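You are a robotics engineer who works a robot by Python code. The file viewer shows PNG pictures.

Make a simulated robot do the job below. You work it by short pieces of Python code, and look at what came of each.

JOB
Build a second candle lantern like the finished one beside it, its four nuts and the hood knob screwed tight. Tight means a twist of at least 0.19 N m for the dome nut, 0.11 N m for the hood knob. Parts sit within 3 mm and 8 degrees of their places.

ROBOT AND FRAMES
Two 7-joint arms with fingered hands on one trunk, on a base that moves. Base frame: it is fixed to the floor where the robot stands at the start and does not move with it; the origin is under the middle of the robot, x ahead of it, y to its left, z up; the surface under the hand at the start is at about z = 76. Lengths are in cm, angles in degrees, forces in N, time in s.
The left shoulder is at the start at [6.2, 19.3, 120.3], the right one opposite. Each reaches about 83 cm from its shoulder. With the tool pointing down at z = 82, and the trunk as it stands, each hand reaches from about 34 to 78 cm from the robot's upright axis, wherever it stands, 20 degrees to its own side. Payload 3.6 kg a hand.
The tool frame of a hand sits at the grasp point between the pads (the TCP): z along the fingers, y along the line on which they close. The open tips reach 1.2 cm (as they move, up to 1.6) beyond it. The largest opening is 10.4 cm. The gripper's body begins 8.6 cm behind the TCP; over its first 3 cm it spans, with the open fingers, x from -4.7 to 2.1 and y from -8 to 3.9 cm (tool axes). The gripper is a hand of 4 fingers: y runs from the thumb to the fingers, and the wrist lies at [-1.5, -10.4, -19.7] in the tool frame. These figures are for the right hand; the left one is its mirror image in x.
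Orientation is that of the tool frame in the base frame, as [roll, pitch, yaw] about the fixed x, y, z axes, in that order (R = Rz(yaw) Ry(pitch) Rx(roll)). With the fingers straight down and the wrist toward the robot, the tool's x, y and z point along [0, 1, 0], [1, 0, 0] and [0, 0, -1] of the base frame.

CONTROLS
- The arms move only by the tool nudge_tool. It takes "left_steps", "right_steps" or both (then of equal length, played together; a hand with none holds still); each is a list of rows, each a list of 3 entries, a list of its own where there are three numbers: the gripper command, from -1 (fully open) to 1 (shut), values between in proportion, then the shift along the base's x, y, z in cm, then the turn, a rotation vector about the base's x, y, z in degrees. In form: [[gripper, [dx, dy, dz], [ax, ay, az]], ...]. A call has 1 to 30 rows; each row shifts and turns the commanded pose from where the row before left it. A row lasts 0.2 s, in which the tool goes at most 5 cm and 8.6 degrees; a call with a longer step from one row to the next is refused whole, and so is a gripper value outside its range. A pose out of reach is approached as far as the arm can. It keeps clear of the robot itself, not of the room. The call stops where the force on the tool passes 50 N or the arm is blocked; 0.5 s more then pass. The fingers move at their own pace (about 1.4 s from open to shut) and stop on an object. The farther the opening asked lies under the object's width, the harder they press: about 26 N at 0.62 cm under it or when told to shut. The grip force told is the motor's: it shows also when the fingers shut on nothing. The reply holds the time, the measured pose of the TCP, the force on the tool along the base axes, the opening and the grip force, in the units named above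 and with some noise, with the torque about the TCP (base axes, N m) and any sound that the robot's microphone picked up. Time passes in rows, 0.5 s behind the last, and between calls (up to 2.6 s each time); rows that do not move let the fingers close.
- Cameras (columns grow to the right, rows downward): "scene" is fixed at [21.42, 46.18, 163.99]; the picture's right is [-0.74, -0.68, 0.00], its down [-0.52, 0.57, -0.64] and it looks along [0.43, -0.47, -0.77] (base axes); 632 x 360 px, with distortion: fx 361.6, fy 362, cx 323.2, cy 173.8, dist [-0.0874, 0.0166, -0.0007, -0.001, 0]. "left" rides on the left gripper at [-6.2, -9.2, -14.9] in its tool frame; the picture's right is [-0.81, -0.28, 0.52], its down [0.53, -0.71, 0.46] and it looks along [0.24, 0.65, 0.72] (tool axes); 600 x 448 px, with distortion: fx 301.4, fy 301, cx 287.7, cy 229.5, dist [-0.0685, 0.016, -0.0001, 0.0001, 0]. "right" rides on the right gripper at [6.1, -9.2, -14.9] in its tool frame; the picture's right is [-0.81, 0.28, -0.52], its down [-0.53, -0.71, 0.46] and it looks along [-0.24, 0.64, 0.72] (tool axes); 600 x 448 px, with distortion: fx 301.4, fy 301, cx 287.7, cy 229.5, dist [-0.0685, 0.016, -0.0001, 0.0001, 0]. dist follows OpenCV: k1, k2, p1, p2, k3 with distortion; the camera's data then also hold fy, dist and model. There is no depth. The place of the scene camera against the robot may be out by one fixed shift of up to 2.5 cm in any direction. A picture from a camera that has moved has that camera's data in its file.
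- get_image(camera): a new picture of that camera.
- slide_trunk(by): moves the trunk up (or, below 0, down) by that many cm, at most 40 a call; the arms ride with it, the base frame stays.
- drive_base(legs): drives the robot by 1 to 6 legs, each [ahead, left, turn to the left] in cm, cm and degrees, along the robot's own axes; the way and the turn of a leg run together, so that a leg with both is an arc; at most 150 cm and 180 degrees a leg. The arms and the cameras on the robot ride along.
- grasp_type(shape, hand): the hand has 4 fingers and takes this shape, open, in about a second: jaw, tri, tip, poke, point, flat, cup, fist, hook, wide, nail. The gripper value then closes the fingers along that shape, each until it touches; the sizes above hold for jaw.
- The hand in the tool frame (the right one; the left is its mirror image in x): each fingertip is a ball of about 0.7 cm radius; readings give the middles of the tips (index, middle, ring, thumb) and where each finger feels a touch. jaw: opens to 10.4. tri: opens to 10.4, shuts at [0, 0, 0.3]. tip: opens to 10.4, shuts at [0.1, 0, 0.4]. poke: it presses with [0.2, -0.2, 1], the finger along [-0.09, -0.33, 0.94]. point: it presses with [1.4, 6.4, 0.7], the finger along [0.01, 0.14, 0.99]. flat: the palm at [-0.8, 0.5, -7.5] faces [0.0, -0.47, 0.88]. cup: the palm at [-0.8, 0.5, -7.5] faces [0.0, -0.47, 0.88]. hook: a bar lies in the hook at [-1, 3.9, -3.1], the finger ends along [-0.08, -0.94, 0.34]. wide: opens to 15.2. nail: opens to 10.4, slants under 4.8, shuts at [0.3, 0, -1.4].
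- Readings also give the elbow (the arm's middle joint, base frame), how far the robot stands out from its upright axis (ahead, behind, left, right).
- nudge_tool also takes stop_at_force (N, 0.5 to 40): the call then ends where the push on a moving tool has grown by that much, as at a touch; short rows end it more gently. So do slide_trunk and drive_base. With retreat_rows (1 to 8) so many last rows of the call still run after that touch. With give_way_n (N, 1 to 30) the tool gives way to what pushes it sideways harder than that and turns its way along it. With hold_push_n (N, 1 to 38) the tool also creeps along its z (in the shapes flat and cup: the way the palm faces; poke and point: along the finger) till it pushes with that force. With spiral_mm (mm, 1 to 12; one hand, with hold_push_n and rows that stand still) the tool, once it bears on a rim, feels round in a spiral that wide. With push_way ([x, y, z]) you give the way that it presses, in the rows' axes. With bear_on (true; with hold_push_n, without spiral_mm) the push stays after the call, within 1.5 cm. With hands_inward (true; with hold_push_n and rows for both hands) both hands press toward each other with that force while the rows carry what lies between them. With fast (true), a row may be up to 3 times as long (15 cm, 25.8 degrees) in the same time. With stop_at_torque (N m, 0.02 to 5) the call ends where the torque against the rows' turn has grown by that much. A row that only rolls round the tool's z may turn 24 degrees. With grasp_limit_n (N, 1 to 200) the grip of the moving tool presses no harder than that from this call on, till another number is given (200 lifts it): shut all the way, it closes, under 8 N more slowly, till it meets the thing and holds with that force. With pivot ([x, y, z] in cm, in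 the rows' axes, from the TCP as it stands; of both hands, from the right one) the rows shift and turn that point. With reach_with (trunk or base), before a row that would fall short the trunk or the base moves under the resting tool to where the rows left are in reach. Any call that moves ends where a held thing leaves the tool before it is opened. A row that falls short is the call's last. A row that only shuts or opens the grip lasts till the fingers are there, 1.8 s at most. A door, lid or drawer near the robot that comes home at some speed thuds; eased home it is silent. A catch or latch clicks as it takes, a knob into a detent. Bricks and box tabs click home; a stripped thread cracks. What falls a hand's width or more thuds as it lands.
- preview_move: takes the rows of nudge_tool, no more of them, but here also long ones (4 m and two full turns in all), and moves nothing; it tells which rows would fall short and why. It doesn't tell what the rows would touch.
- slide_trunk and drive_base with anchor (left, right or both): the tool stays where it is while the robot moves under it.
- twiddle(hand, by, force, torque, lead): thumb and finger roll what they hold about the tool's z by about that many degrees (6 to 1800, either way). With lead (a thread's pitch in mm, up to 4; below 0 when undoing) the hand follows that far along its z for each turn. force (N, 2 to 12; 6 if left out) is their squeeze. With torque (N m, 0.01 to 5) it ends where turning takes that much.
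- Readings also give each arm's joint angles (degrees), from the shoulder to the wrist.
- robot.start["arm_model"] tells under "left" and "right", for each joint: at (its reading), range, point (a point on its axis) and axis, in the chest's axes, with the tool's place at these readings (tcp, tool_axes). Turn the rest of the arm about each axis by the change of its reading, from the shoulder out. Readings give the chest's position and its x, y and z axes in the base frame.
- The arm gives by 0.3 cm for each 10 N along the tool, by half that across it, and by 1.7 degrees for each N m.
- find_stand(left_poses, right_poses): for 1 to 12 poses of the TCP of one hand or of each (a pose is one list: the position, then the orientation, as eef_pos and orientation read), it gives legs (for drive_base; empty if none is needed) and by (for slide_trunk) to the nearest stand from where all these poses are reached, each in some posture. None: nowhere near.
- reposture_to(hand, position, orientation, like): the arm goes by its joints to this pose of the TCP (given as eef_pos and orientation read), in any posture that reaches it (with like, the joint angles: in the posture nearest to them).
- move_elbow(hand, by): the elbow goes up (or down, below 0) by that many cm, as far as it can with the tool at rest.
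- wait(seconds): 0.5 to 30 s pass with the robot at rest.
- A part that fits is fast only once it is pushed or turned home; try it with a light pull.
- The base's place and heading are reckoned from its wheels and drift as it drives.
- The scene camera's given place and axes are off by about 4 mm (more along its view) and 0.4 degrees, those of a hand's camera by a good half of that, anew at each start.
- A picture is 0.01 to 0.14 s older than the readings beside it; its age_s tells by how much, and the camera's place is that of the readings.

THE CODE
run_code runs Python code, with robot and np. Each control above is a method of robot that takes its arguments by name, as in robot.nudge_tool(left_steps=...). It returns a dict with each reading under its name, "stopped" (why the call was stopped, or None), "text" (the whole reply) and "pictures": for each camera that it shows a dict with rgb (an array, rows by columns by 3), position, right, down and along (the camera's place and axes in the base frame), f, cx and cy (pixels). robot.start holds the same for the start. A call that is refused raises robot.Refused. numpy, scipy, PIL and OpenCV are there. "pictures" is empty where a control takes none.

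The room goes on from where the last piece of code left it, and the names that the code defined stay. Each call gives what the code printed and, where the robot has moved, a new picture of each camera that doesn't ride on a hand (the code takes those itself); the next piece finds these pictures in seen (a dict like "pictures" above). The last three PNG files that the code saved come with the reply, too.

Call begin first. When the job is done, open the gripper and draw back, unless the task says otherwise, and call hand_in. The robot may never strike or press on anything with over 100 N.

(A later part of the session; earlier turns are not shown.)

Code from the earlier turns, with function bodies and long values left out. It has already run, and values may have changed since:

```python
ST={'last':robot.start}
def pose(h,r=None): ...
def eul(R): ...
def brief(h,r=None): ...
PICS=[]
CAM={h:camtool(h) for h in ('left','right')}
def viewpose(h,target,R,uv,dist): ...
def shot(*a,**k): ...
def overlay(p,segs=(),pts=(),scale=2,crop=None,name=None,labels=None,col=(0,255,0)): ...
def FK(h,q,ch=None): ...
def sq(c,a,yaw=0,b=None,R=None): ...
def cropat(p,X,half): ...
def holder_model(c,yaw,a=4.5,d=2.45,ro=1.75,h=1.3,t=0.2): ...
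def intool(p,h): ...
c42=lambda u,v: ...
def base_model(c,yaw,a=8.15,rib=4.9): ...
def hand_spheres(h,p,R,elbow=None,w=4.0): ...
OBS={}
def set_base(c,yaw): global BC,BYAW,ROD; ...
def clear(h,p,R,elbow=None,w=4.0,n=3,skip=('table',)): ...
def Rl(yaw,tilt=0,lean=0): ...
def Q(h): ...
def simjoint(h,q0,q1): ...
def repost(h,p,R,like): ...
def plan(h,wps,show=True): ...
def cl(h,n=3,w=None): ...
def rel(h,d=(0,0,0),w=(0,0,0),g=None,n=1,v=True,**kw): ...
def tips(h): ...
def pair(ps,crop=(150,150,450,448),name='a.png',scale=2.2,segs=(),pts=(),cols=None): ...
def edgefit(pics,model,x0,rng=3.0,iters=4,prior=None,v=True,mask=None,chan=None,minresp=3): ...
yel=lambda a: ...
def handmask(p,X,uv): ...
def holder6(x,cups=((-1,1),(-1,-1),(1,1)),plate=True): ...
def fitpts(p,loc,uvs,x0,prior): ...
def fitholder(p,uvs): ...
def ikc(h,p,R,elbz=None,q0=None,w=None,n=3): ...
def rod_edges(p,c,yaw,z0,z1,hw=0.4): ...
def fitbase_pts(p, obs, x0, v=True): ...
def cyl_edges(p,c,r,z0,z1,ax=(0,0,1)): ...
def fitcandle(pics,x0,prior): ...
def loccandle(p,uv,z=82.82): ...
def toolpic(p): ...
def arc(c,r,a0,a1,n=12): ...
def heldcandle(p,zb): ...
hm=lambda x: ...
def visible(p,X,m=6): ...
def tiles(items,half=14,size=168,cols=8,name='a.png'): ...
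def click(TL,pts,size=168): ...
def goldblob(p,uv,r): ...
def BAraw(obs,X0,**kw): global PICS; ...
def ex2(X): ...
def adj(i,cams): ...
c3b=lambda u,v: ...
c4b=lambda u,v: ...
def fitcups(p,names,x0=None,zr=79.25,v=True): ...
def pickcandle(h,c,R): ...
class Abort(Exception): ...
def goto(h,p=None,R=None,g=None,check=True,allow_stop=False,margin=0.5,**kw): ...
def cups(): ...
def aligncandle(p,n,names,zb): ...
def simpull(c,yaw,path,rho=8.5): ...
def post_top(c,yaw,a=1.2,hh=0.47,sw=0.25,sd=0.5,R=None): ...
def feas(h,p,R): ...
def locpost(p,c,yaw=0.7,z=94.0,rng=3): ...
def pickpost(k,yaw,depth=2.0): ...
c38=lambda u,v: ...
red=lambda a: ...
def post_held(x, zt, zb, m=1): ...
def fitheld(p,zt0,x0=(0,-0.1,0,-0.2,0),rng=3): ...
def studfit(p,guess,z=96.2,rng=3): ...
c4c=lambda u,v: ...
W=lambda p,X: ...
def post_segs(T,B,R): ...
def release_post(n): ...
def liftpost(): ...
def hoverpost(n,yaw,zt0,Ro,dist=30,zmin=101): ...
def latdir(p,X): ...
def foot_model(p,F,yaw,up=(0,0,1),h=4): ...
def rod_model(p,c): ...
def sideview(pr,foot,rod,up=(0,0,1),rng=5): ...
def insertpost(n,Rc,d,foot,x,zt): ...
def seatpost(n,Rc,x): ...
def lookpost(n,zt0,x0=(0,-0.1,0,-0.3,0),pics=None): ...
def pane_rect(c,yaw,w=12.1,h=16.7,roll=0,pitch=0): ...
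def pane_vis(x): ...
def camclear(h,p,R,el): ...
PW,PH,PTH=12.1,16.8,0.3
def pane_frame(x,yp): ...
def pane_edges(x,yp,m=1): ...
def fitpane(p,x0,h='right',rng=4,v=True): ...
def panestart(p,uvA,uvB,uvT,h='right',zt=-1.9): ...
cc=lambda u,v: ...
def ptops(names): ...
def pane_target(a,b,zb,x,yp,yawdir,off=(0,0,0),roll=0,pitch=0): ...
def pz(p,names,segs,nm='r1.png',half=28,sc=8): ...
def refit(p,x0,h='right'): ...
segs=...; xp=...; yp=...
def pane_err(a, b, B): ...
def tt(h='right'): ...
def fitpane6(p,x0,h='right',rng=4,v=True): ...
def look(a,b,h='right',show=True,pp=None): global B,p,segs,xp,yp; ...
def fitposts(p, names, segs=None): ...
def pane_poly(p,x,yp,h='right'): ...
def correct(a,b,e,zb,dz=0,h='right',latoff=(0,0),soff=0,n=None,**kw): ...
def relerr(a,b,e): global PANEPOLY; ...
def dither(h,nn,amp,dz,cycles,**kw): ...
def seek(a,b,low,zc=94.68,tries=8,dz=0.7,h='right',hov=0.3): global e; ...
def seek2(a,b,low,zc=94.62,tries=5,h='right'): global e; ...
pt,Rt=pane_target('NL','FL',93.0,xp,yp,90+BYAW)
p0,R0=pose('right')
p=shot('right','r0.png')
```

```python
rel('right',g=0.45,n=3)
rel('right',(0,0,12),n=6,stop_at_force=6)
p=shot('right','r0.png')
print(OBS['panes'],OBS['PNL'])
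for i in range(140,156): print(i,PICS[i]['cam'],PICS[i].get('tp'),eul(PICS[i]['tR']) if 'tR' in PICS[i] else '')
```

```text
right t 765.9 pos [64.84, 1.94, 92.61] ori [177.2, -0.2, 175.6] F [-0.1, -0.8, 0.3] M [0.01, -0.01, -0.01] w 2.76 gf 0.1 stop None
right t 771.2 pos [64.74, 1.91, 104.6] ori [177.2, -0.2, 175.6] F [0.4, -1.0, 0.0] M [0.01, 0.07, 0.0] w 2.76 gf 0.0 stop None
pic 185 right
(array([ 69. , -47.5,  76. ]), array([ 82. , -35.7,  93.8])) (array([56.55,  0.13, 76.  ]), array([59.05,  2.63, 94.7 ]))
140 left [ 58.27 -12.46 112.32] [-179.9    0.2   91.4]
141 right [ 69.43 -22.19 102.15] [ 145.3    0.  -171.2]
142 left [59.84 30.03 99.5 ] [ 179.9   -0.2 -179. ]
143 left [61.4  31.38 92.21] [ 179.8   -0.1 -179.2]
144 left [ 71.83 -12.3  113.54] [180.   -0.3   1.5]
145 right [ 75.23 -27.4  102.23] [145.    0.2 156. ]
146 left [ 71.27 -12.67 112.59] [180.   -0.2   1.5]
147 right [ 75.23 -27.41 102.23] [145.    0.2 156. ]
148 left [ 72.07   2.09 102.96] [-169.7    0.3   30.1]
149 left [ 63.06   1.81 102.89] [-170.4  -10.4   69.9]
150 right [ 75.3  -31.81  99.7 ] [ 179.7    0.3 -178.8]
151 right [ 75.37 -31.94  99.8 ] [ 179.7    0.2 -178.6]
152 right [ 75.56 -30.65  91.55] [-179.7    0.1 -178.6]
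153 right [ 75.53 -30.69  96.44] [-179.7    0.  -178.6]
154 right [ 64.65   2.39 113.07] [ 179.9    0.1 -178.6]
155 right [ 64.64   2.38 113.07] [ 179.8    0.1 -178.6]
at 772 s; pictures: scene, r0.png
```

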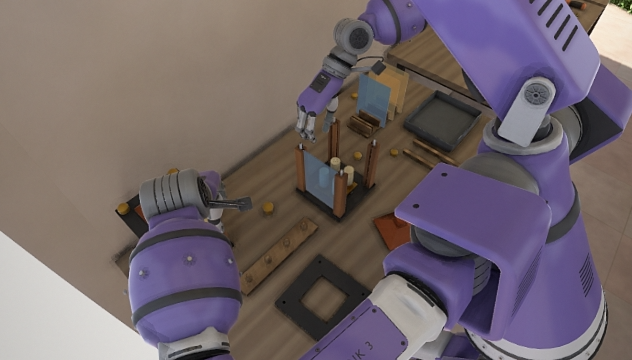

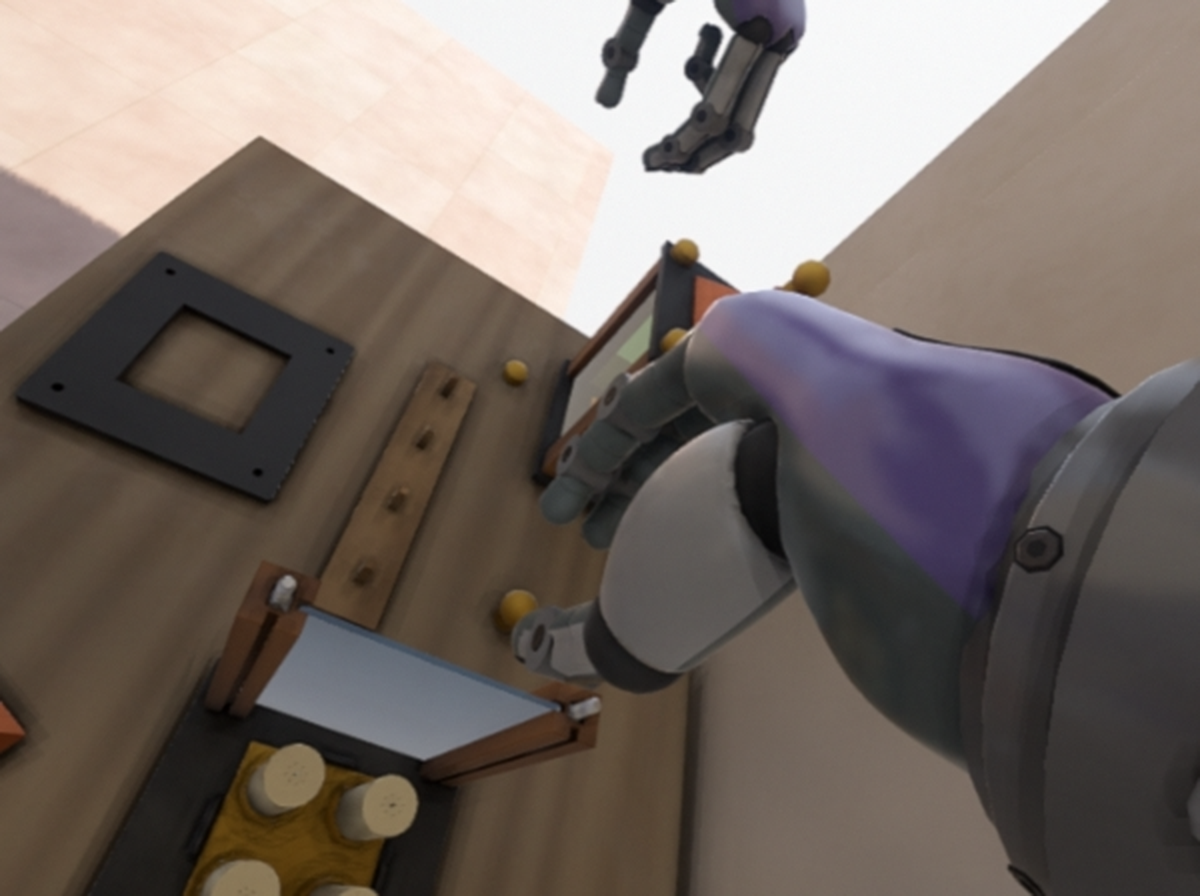

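```python
OBS['paneL']=(np.array([58,1.0,76]),np.array([71,2.0,94.5]))
Rc=Rl(91.4)
plan('right',[((66,-10,106),Rc),((75.5,-36.9,104),Rc),((75.5,-36.9,99.8),Rc),((75.6,-35.8,91.5),Rc),((75.6,-35.8,113),Rc)])
goto('right',(66,-10,106),Rc)
goto('right',(75.5,-36.9,104),Rc)
goto('right',(75.5,-36.9,99.8),Rc)
print(camclear('right',*pose('right'),np.array(ST['last']['right_elbow'])))
p=shot('right')
overlay(p,[pane_rect((75.6,-35.8,93.45),1.4,h=16.8)],name='r0.png');
```

```text
every row is in reach
right t 773.5 pos [65.81, -10.22, 106.0] ori [179.9, -0.3, -178.4] F [0.2, 0.3, 0.4] M [-0.01, 0.0, -0.02] w 2.76 gf 0.1 stop None
right t 776.0 pos [75.72, -36.98, 104.05] ori [-180.0, 0.0, -178.5] F [0.2, -0.2, 0.6] M [-0.03, -0.03, -0.06] w 2.76 gf 0.0 stop None
right t 777.3 pos [75.4, -36.89, 99.57] ori [-180.0, 0.0, -178.6] F [-0.7, 0.5, -0.4] M [-0.01, -0.02, 0.0] w 2.76 gf 0.1 stop None
(7.2, 5.5)
pic 186 right
at 778 s; pictures: scene, r0.png
```

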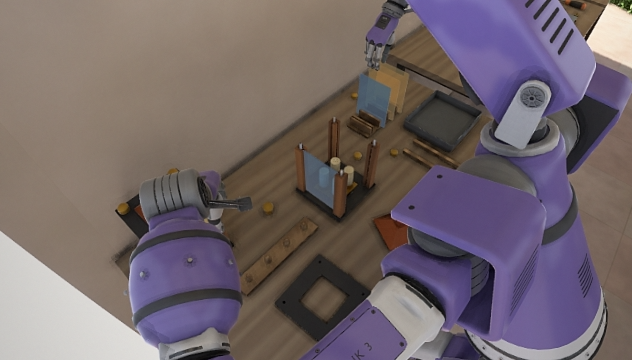

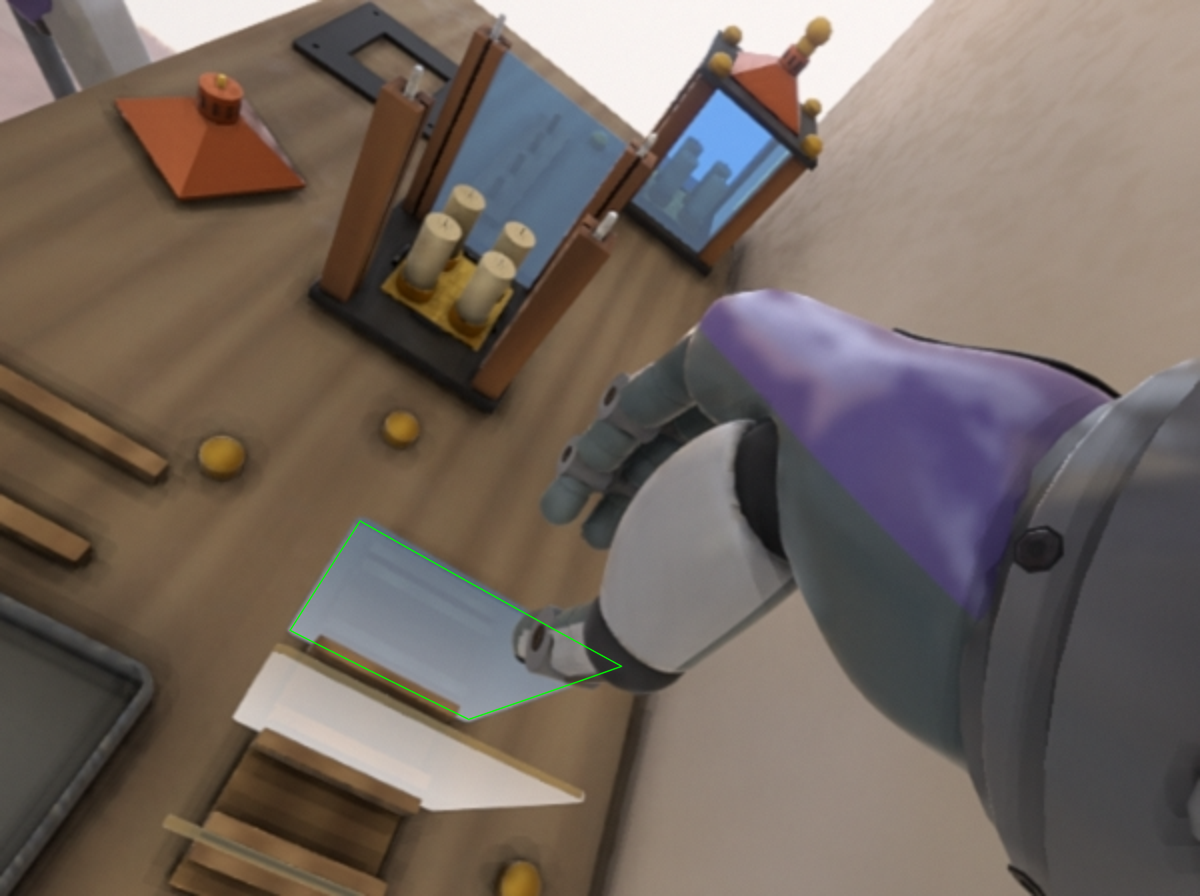

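```python
def fit_rack(p,c0,yaw=1.4):
    def mod(x):
        r=pane_rect((c0[0]+x[0],c0[1]+x[1],93.45),yaw+x[2],h=16.8,pitch=x[3])
        L=lambda a,b,s,t:np.array([a+(b-a)*s,a+(b-a)*t])
        return [L(r[0],r[1],.04,.6),L(r[1],r[2],.3,.9),L(r[3],r[0],.05,.95)]
    x=edgefit([p],mod,[0,0,0,0],rng=4,iters=5,prior=[.5,.5,2,2])
    return np.array([c0[0]+x[0],c0[1]+x[1]]),mod(x)
c,sg_=fit_rack(p,(75.6,-35.8)); print(c)
OBS['panes']=(np.array([69,-47.5,76.]),np.array([82,-40.8,93.8]))
goto('right',(c[0],c[1]+0.05,96),Rc)
goto('right',(c[0],c[1]+0.05,91.55),Rc,step=1,stop_at_force=4,fine=1,margin=0.2)
rel('right',g=1,n=1,grasp_limit_n=8); rel('right',n=4); tips('right')
p=shot('right','r0.png')
```

```text
fit [-0.15   0.06  -2.767 -0.42 ] n [102] med res 0.1
[ 75.45 -35.74]
right t 778.9 pos [75.6, -35.56, 96.19] ori [-180.0, 0.0, -178.6] F [0.0, -0.9, -0.6] M [-0.01, -0.02, 0.03] w 2.76 gf 0.0 stop None
right t 782.7 pos [75.42, -35.83, 91.62] ori [-180.0, 0.0, -178.6] F [0.2, 0.1, -0.2] M [0.02, 0.0, -0.01] w 2.76 gf 0.0 stop None
right t 784.2 pos [75.53, -35.85, 91.61] ori [-180.0, 0.0, -178.6] F [-0.7, 0.3, 0.2] M [-0.02, 0.01, 0.0] w 0.0 gf 8.3 stop None
right t 785.2 pos [75.53, -35.83, 91.61] ori [-180.0, 0.0, -178.6] F [0.1, -0.9, -0.1] M [0.05, -0.01, -0.01] w 0.0 gf 7.8 stop None
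  tips [[0.84, 0.76, 0.34], [-0.92, 0.69, 0.32], [-2.46, -0.54, -6.43], [0.01, -0.69, 0.35]] touch [[0.85, 0.16, 0.43], [-0.84, 0.13, 0.33], None, [-0.03, -0.13, 0.29]] sound []
pic 187 right
at 786 s; pictures: scene, r0.png
```

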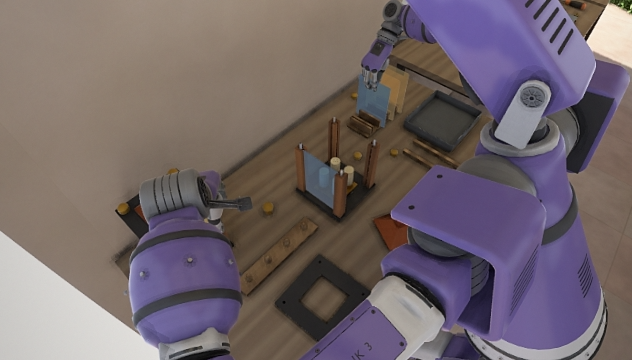

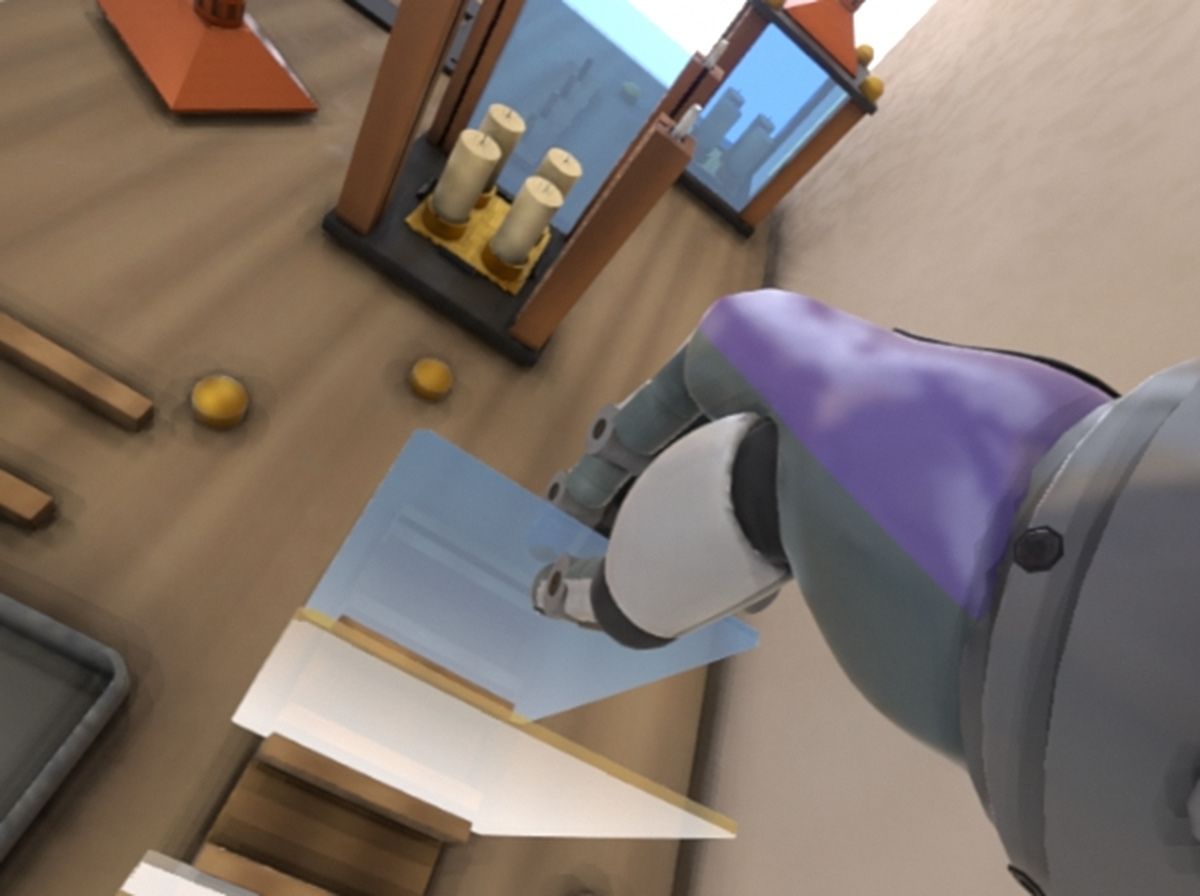

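```python
r=rel('right',(0,0,5),n=8,stop_at_force=6)
assert not r['stopped']
xp=np.array([0,-1.9,2,0,1,0.]); look('NR','FR',show=False)
c=(ROD['NR']+ROD['FR'])/2
Rc=Rl(90+BYAW)
plan('right',[((75.5,-34,113),Rc),((c[0],c[1],113),Rc),((c[0],c[1],92.4),Rc)])
goto('right',(75.5,-34,113),Rc,step=2)
goto('right',(c[0],c[1]+0.3,113),Rc,step=2)
print(camclear('right',*pose('right'),np.array(ST['last']['right_elbow'])))
e=look('NR','FR',show=False)
overlay(p,segs+ptops(['NL','FL','FR','NR']),scale=2,name='r0.png');
```

```text
right t 788.2 pos [75.38, -35.72, 96.62] ori [-180.0, 0.0, -178.6] F [0.5, -0.4, -0.9] M [0.02, -0.01, -0.02] w 0.0 gf 7.8 stop None
pic 188 right
fit [-0.012 -2.127  2.11  -0.449  0.104 -0.049] n [144] med res 0.06
along 10.05  lat -24.58 -24.58  z 81.89 81.98
every row is in reach
right t 791.4 pos [75.55, -33.85, 113.12] ori [-179.9, 0.0, -179.0] F [-0.2, 0.2, -2.6] M [-0.01, 0.02, -0.01] w 0.0 gf 8.5 stop None
right t 795.0 pos [64.77, -11.97, 113.04] ori [180.0, 0.1, -178.5] F [-0.7, -0.7, -1.4] M [0.02, -0.02, -0.05] w 0.0 gf 7.9 stop None
(5.4, 7.3)
pic 189 right
fit [-0.017 -2.178  0.548  1.186 -2.87   0.052] n [144] med res 0.07
along -0.38  lat -0.45 0.20  z 98.53 98.29
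at 795 s; pictures: scene, r0.png
```

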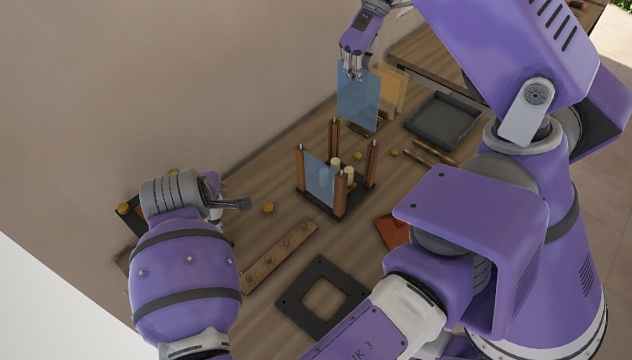

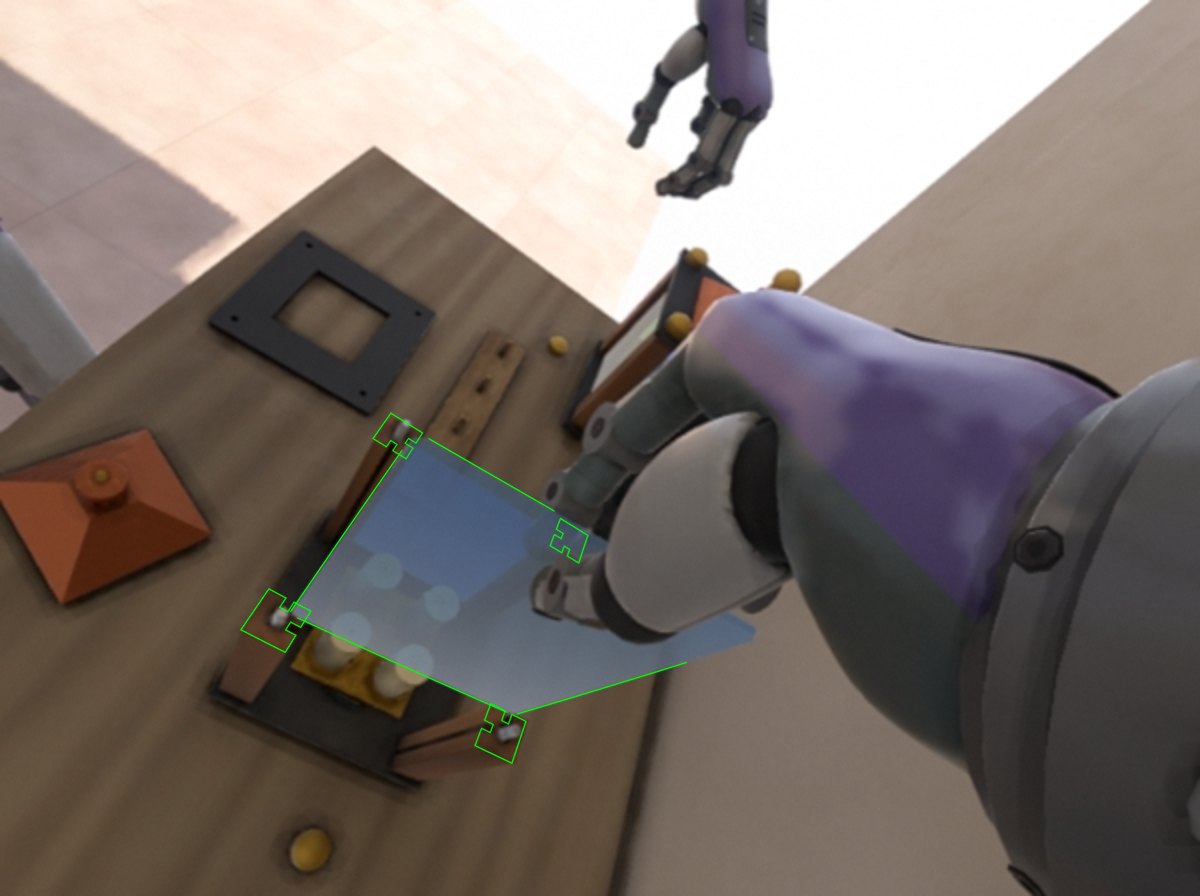

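```python
a_,b_='NR','FR'
e=relerr(a_,b_,e)
correct(a_,b_,e,96.7,dz=-0.7)
e=relerr(a_,b_,look(a_,b_,show=False))
correct(a_,b_,e,95.35,dz=-0.7)
e=relerr(a_,b_,look(a_,b_,show=False))
ok=seek(a_,b_,1,tries=6); print(ok); pz(p,[a_,b_],segs); brief('right')
```

```text
rel along -0.45 lat -0.51 0.25 {'NR': array([0.02, 0.07, 0.  ]), 'FR': array([ 0.11, -0.05,  1.53])}
move [ 1.02  0.12 -1.73] [-0.05  2.2  -3.62]
right t 796.8 pos [65.93, -11.77, 111.19] ori [-180.0, -2.2, 177.5] F [0.6, -0.4, -1.3] M [0.0, -0.01, -0.03] w 0.0 gf 7.9 stop None
pic 190 right
fit [ 0.098 -1.992 -0.142  0.668 -2.312  0.078] n [138] med res 0.06
along 0.19  lat 0.46 0.14  z 96.71 96.10
   rel along 0.09 lat 0.43 0.24 {'NR': array([ 0.09,  0.02, -1.05]), 'FR': array([ 0.1 , -0.1 ,  1.19])}
move [ 0.03 -0.32 -1.06] [-0.01  0.46  0.91]
right t 798.1 pos [65.9, -12.13, 110.06] ori [-179.6, -2.6, 178.5] F [-0.3, 0.2, -2.9] M [-0.01, -0.03, -0.01] w 0.0 gf 8.4 stop None
pic 191 right
fit [ 0.121 -2.487  0.999  0.669 -2.227  0.085] n [131] med res 0.12
along 0.06  lat -0.35 -0.47  z 96.12 95.42
   rel along 0.08 lat -0.39 -0.39 {'NR': array([-0.04,  0.04,  0.02]), 'FR': array([ 0.01, -0.08,  0.86])}
move [-0.09  0.39 -0.44] [ 0.   -0.   -0.03]
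pic 192 right
fit [ 0.003 -2.36   1.327  0.871 -2.603  0.044] n [141] med res 0.13
along 0.00  lat -0.18 -0.21  z 95.77 95.04
   rel along -0.10 lat -0.15 -0.03 {'NR': array([ 0.1 , -0.03,  0.16]), 'FR': array([ 0.12, -0.18,  1.58])}
TAP [0.07 0.02 0.  ] False
pic 193 right
fit [ 0.079 -2.852  1.783  0.949 -2.798  0.052] n [137] med res 0.16
along 0.05  lat -0.17 -0.18  z 95.31 94.56
   rel along -0.02 lat -0.27 -0.14 {'NR': array([-0.01,  0.1 , -0.27]), 'FR': array([ 0.14, -0.03,  0.96])}
pic 194 right
fit [-0.004 -2.573  1.489  0.773 -2.737 -0.027] n [135] med res 0.13
along 0.18  lat -0.22 -0.23  z 95.58 94.87
   rel along 0.17 lat -0.23 -0.10 {'NR': array([0.1 , 0.02, 0.27]), 'FR': array([-0.07, -0.13, -1.13])}
TAP [-0.12  0.09  0.  ] True
pic 195 right
fit [-0.033 -2.353  1.108  0.623 -1.201  0.124] n [135] med res 0.14
along 0.07  lat 0.27 -0.07  z 95.08 94.40
   rel along -0.01 lat 0.21 -0.06 {'NR': array([ 0.06,  0.06, -0.25]), 'FR': array([ 0.11, -0.  ,  0.7 ])}
pic 196 right
fit [-0.06  -2.366  1.384 -0.492 -1.686  0.151] n [141] med res 0.16
along 0.34  lat 0.11 -0.12  z 95.45 94.99
   rel along 0.21 lat 0.09 -0.05 {'NR': array([ 0.1 ,  0.02, -0.73]), 'FR': array([ 0.16, -0.06, -0.15])}
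TAP [-0.15  0.05  0.  ] True
pic 197 right
fit [-0.114 -2.582  1.575  0.358 -1.939  0.232] n [139] med res 0.14
along -0.05  lat 0.04 -0.15  z 95.27 94.67
   rel along -0.04 lat -0.03 -0.12 {'NR': array([-0.05,  0.06, -0.39]), 'FR': array([ 0.04, -0.03,  0.78])}
pic 198 right
fit [ 0.095 -2.447  1.757 -0.211 -1.901  0.032] n [139] med res 0.11
along -0.04  lat 0.02 -0.17  z 95.30 94.80
   rel along 0.00 lat -0.09 -0.13 {'NR': array([-0.07,  0.11,  0.2 ]), 'FR': array([-0.02, -0.04,  1.55])}
TAP [-0.01  0.12  0.  ] True
pic 199 right
fit [ 0.074 -2.447  1.746 -0.068 -1.74   0.1  ] n [143] med res 0.13
along -0.01  lat 0.13 -0.09  z 95.27 94.74
   rel along 0.02 lat 0.08 -0.02 {'NR': array([-0.09,  0.05, -0.47]), 'FR': array([ 0.02, -0.07, -0.01])}
pic 200 right
fit [ 0.123 -2.328  1.485 -0.335 -1.672  0.112] n [141] med res 0.12
along 0.15  lat 0.17 -0.04  z 95.39 94.90
   rel along 0.09 lat 0.18 0.05 {'NR': array([ 0.02, -0.01, -0.01]), 'FR': array([ 0.1 , -0.09,  0.04])}
TAP [-0.06 -0.04 -0.  ] True
pic 201 right
fit [-0.001 -2.516  2.087  0.355 -1.846 -0.032] n [141] med res 0.11
along -0.13  lat 0.01 -0.21  z 95.13 94.51
   rel along -0.12 lat 0.08 -0.05 {'NR': array([-0.06, -0.07, -0.04]), 'FR': array([ 0.03, -0.16,  0.32])}
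False
right t 815.7 pos [65.5, -11.45, 109.07] ori [-179.7, -2.5, 178.4] F [0.2, -1.1, -0.6] M [-0.01, 0.03, -0.02] w 0.0 gf 7.4 stop None
at 816 s; pictures: scene, r1.png
```

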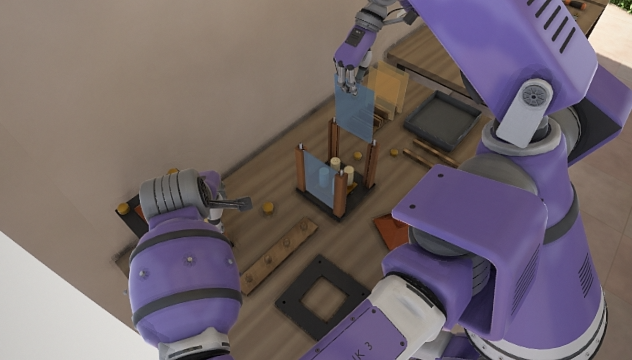

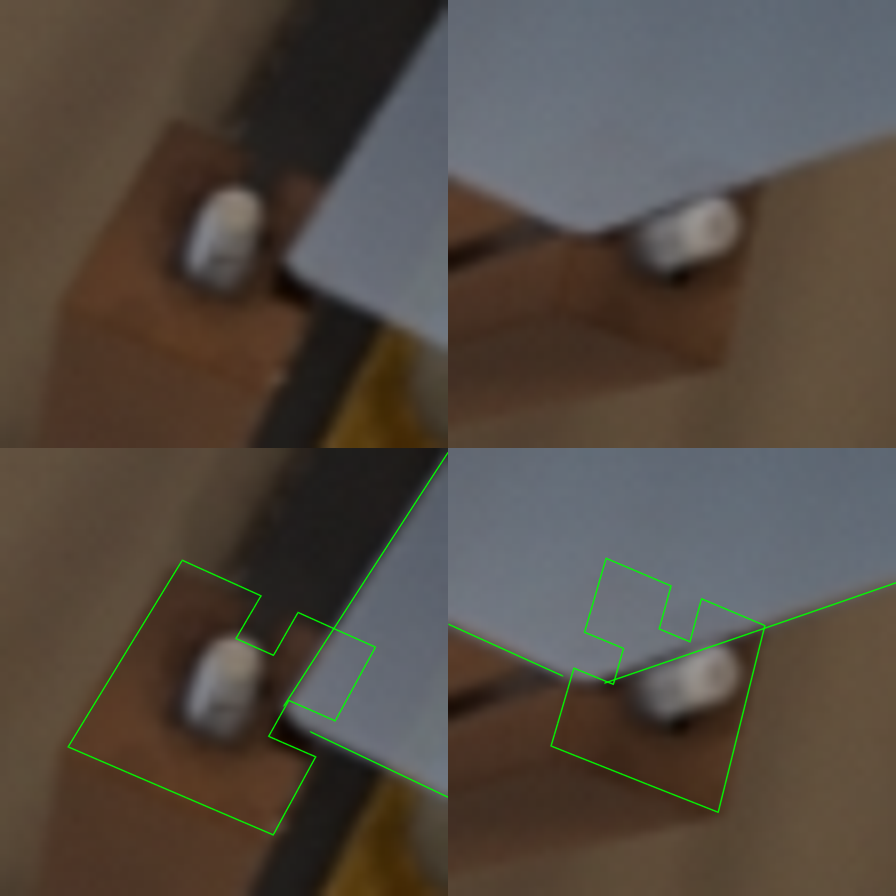

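```python
for R_,uv,d in ((Rl(-60,25),(400,230),24),(Rl(-50,25),(420,230),24),(Rl(-70,30),(420,230),24)):
    q=viewpose('left',(65,-12,94.6),R_,uv,d); print(q,q+R_@CAM['left'][0],clear('left',q,R_))
    plan('left',[((q[0],q[1]+5,max(q[2],106)),R_),(q,R_)])
```

```text
[68.87 -3.85 98.71] [ 56.3    5.77 108.18] [('thumb-paneL', 3.6), ('thumb-rodFL', 4.1), ('thumb-PFL', 4.3)]
every row is in reach
[68.6  -2.94 99.25] [ 54.55   4.35 108.72] [('thumb-paneL', 4.0), ('thumb-rodFL', 4.9), ('thumb-PFL', 5.1)]
every row is in reach
[71.35 -4.36 98.83] [ 60.38   8.03 106.99] [('thumb-rodFL', 2.4), ('thumb-PFL', 3.1), ('thumb-paneL', 3.5)]
every row is in reach
at 816 s; pictures: scene
```

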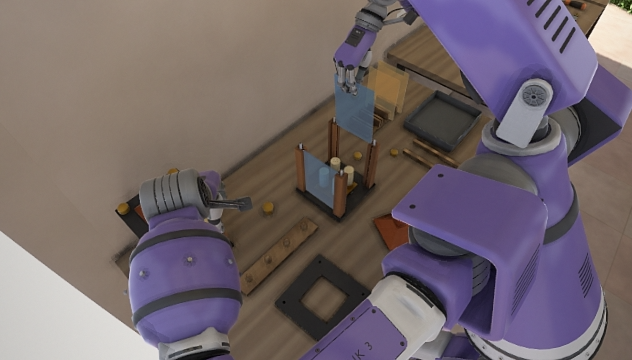

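```python
R_=Rl(-70,30); q=viewpose('left',(65,-12,94.6),R_,(420,230),31); print(q,clear('left',q,R_))
q[2]=max(q[2],102.5)
plan('left',[((68,18,107),R_),(q,R_)])
goto('left',(68,18,107),R_); goto('left',q,R_)
pl=shot('left','r0.png')
overlay(pl,segs+ptops(['NR','FR']),scale=6,crop=(330,160,530,310),name='r1.png');
```

```text
[ 70.     1.48 102.45] [('thumb-rodFL', 6.2), ('thumb-PFL', 7.0), ('thumb-paneL', 7.3)]
every row is in reach
left t 818.1 pos [68.04, 17.96, 107.2] ori [149.8, 0.1, 20.1] F [0.0, 0.8, -0.3] M [-0.02, 0.02, 0.01] w 4.07 gf 0.0 stop None
left t 820.1 pos [69.97, 1.63, 102.38] ori [150.1, -0.2, 20.1] F [-0.1, 0.0, 0.2] M [0.01, 0.04, 0.0] w 4.07 gf 0.0 stop None
pic 202 left
at 821 s; pictures: scene, r0.png, r1.png
```

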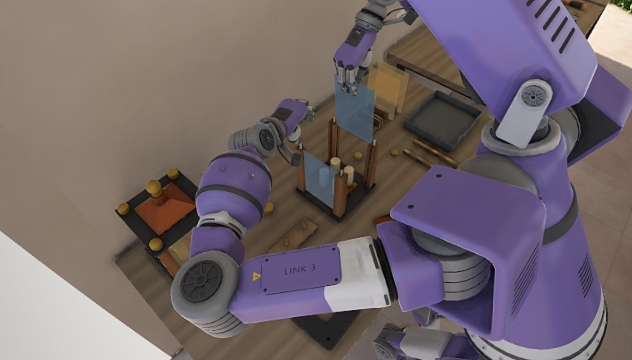

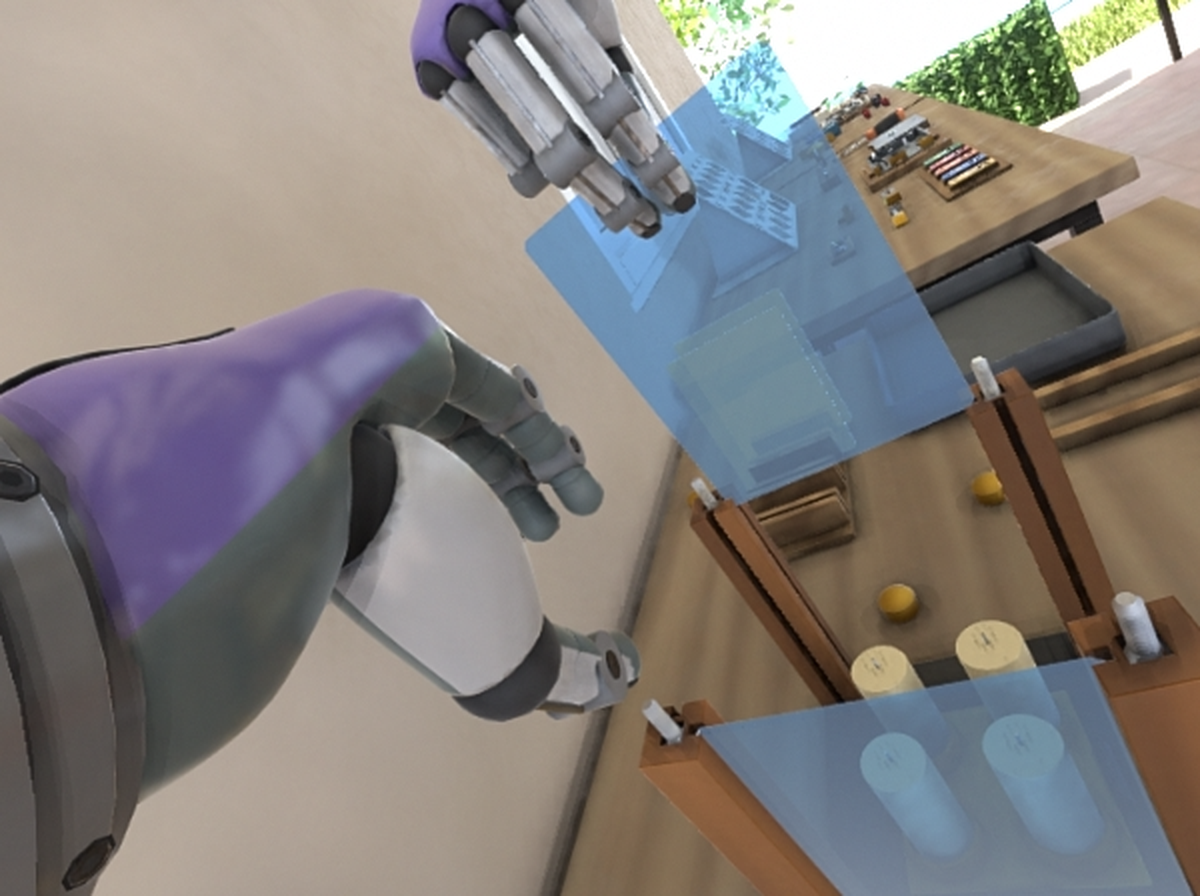

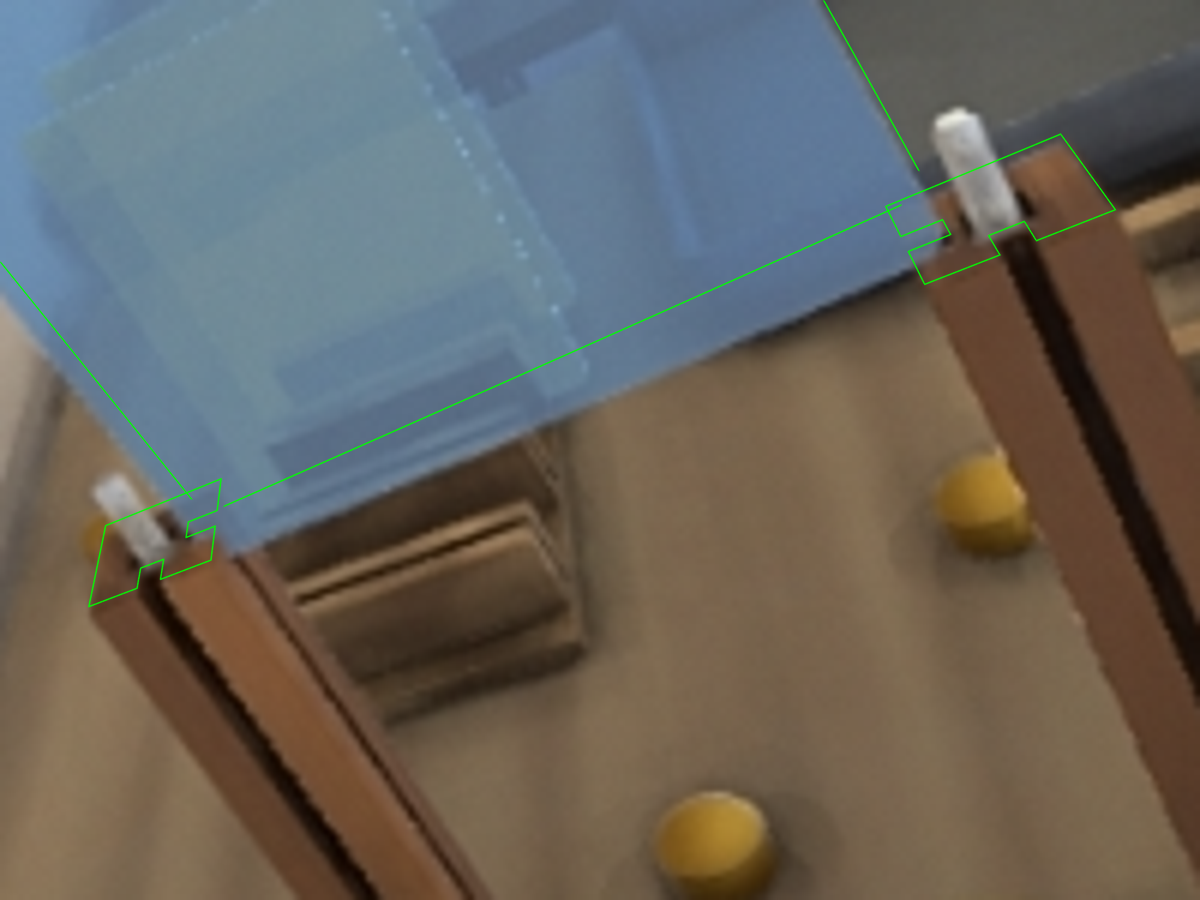

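```python
ZT=-2.05
def fitpane6(p,x0,h='right',rng=4,v=True):
    q=toolpic(p); m=1 if h=='right' else -1
    def mod(x): return pane_edges(x[:5],x[5]-0.12,m)
    xx=np.array(x0,float); xx[1]=ZT
    x=edgefit([q],mod,xx,rng=rng,iters=6,prior=[1,0.012,10,6,6,0.15],v=v)
    yp=x[5]-0.12
    R,o=pane_frame(x,yp)
    B=[W(p,o+R@[s*m*PW/2,0,PH]) for s in (1,-1)]
    return x,yp,B,[W(p,e) for e in pane_edges(x,yp,m)]
e=relerr(a_,b_,look(a_,b_,show=False))
print(seek2(a_,b_,1,tries=3)); pz(p,[a_,b_],segs); brief('right')
pl=shot('left')
overlay(pl,ptops(['NR','FR']),scale=6,crop=(330,160,530,310),name='r2.png');
```

```text
pic 203 right
fit [ 0.007 -2.163  1.508  0.218 -1.616 -0.064] n [143] med res 0.06
along -0.16  lat 0.12 -0.13  z 94.75 94.15
   rel along -0.14 lat 0.18 0.02 {'NR': array([-0.06, -0.06,  0.38]), 'FR': array([ 0.03, -0.15,  0.6 ])}
pic 204 right
fit [-0.095 -2.055  1.991  0.005 -2.061  0.06 ] n [143] med res 0.06
along 0.11  lat -0.18 -0.14  z 94.76 94.21
   rel along 0.02 lat -0.19 -0.06 {'NR': array([ 0.03,  0.01, -0.21]), 'FR': array([ 0.14, -0.08, -0.27])}
pic 205 right
fit [-0.112 -2.044  1.997 -0.109 -2.443  0.167] n [142] med res 0.08
along 0.06  lat -0.04 -0.13  z 94.66 94.13
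   rel along -0.00 lat -0.07 -0.06 {'NR': array([ 0.03,  0.03, -0.08]), 'FR': array([ 0.1 , -0.07,  0.2 ])}
TAP False
pic 206 right
fit [ 0.149 -2.055  2.049 -0.027 -2.007  0.061] n [142] med res 0.06
along -0.04  lat 0.04 -0.15  z 94.10 93.56
   rel along -0.02 lat -0.04 -0.11 {'NR': array([-0.07,  0.08,  0.21]), 'FR': array([ 0.03, -0.04,  1.05])}
BOTH IN
True
right t 825.3 pos [65.67, -11.48, 108.54] ori [-179.7, -2.5, 178.4] F [-0.2, 0.0, -0.9] M [0.03, 0.02, 0.03] w 0.0 gf 7.5 stop None
pic 207 left
at 826 s; pictures: scene, r1.png, r2.png
```

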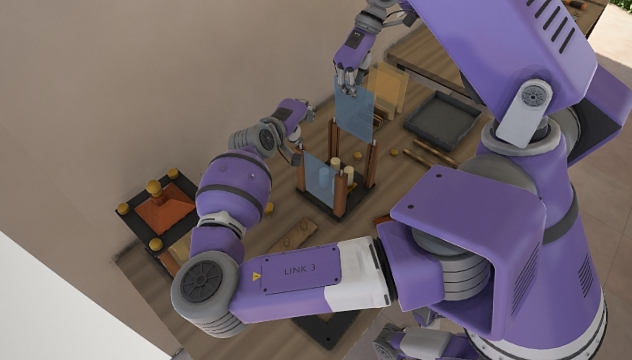

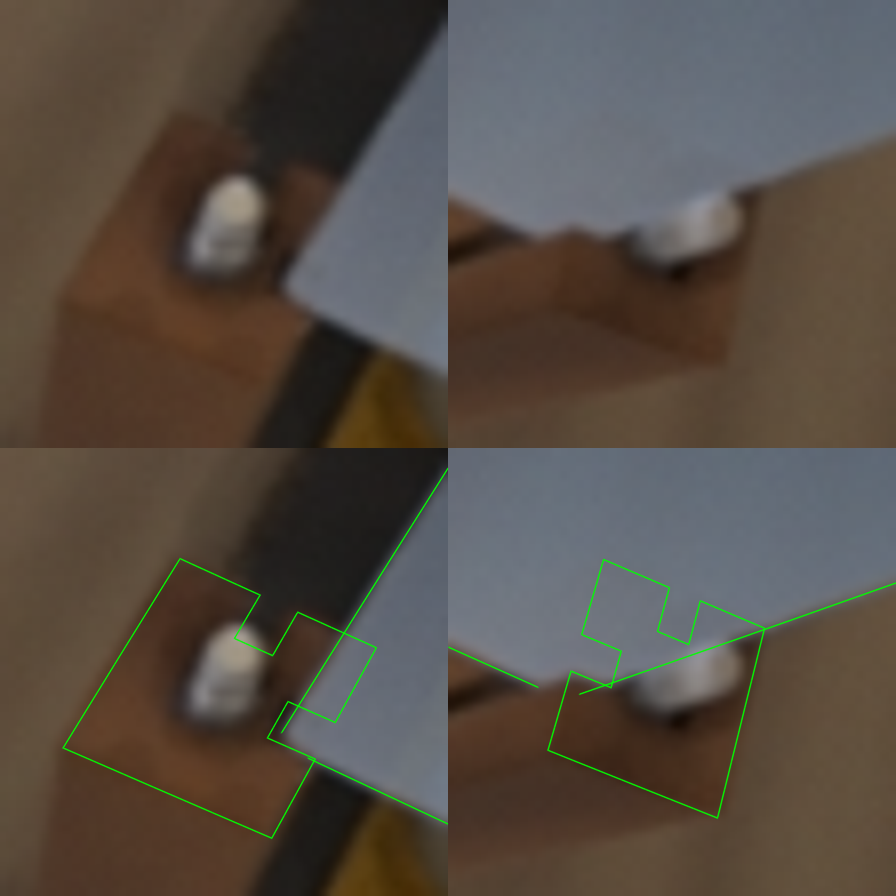

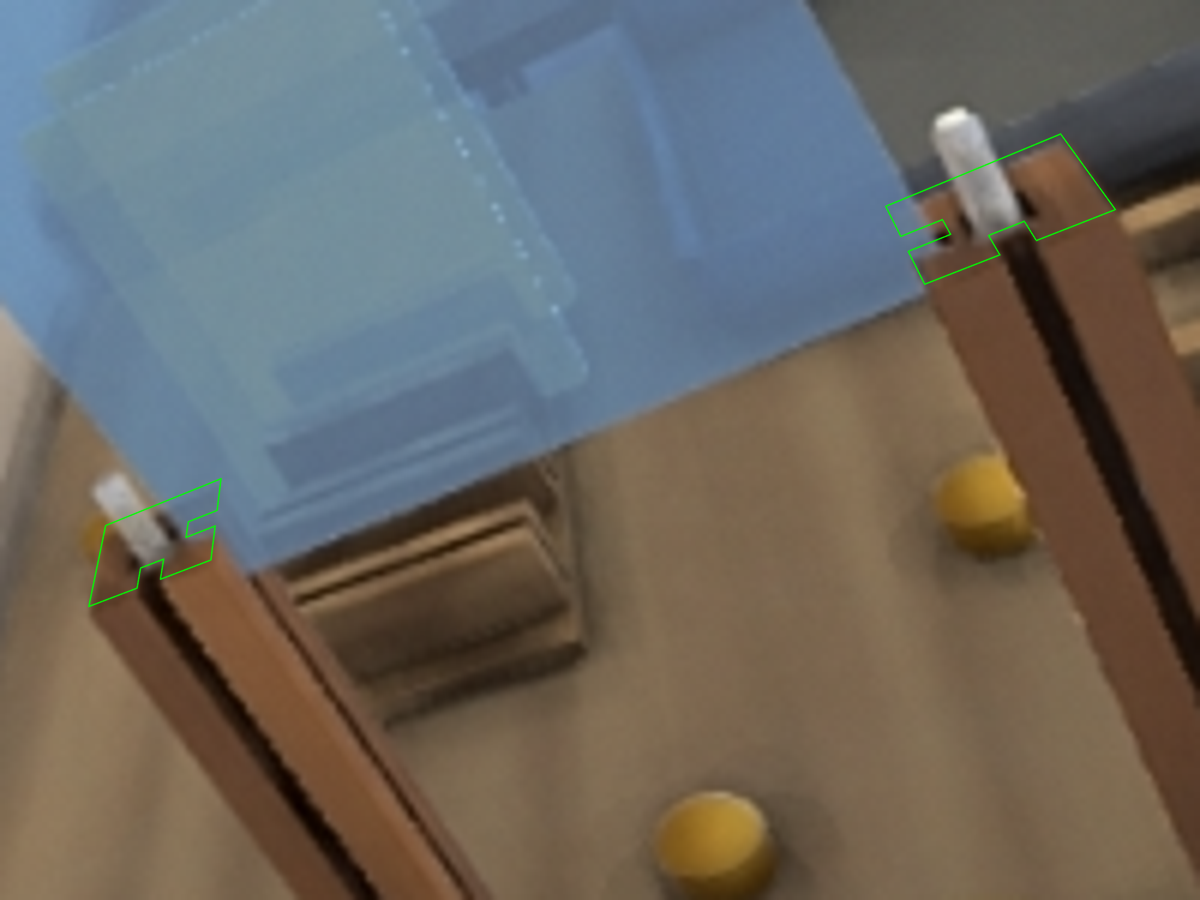

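```python
goto('left',pose('left')[0]+[-2,9,3])
def slide_in(a,b,yawdir,h='right'):
    global e
    pt,Rt=pane_target(a,b,93.0,xp,yp,yawdir)
    goto(h,pt,Rt,step=0.3,astep=0.8,stop_at_force=5,allow_stop=True)
    e=relerr(a,b,look(a,b,h,show=False))
    zb=np.mean(e[2]); p0,R0=pose(h); zt=p0[2]-(zb-77.6); print('expect',zt,clear(h,np.r_[p0[:2],zt],R0,w=2.7))
    for k in range(4):
        p1=pose(h)[0]
        if p1[2]-zt<0.45: break
        r=rel(h,(0,0,zt-0.5-p1[2]),n=int(max(3,(p1[2]-zt)/0.45)),stop_at_force=5)
        F=np.array(ST['last'][h+'_contact_force'])
        if r['stopped'] and F[2]>2.5 and pose(h)[0][2]-zt>0.45: print('binds'); break
    return zt
zt=slide_in(a_,b_,90+BYAW)
pl=shot('left','r0.png')
```

```text
left t 827.3 pos [68.13, 10.54, 105.32] ori [150.1, -0.1, 20.0] F [-0.1, -0.2, 0.0] M [-0.03, -0.01, 0.01] w 4.07 gf 0.1 stop None
right t 829.3 pos [64.91, -12.02, 107.63] ori [177.6, 0.0, 179.5] F [-0.7, 0.0, -1.4] M [0.0, -0.05, 0.0] w 0.0 gf 7.8 stop None
pic 208 right
fit [-0.06  -2.047  2.771  0.163 -1.709  0.059] n [140] med res 0.06
along 0.03  lat -0.09 -0.11  z 92.90 92.87
   rel along -0.02 lat -0.10 -0.17 {'NR': array([0.03, 0.01, 0.45]), 'FR': array([0.06, 0.07, 2.46])}
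expect 92.3547160009853 [('knuck-PFR', 2.8), ('knuck-rodFR', 2.9), ('palm-rodFR', 3.3)]
right t 837.5 pos [65.07, -12.04, 92.47] ori [177.6, 0.0, 179.5] F [-0.5, -0.3, 0.2] M [0.02, -0.04, 0.02] w 0.0 gf 8.0 stop stopped in row 3 (right hand): the force on the tool changed by as much as was asked; the commanded pose now lies on the row's line, as far along as the tool got
pic 209 left
at 838 s; pictures: scene, r0.png
```

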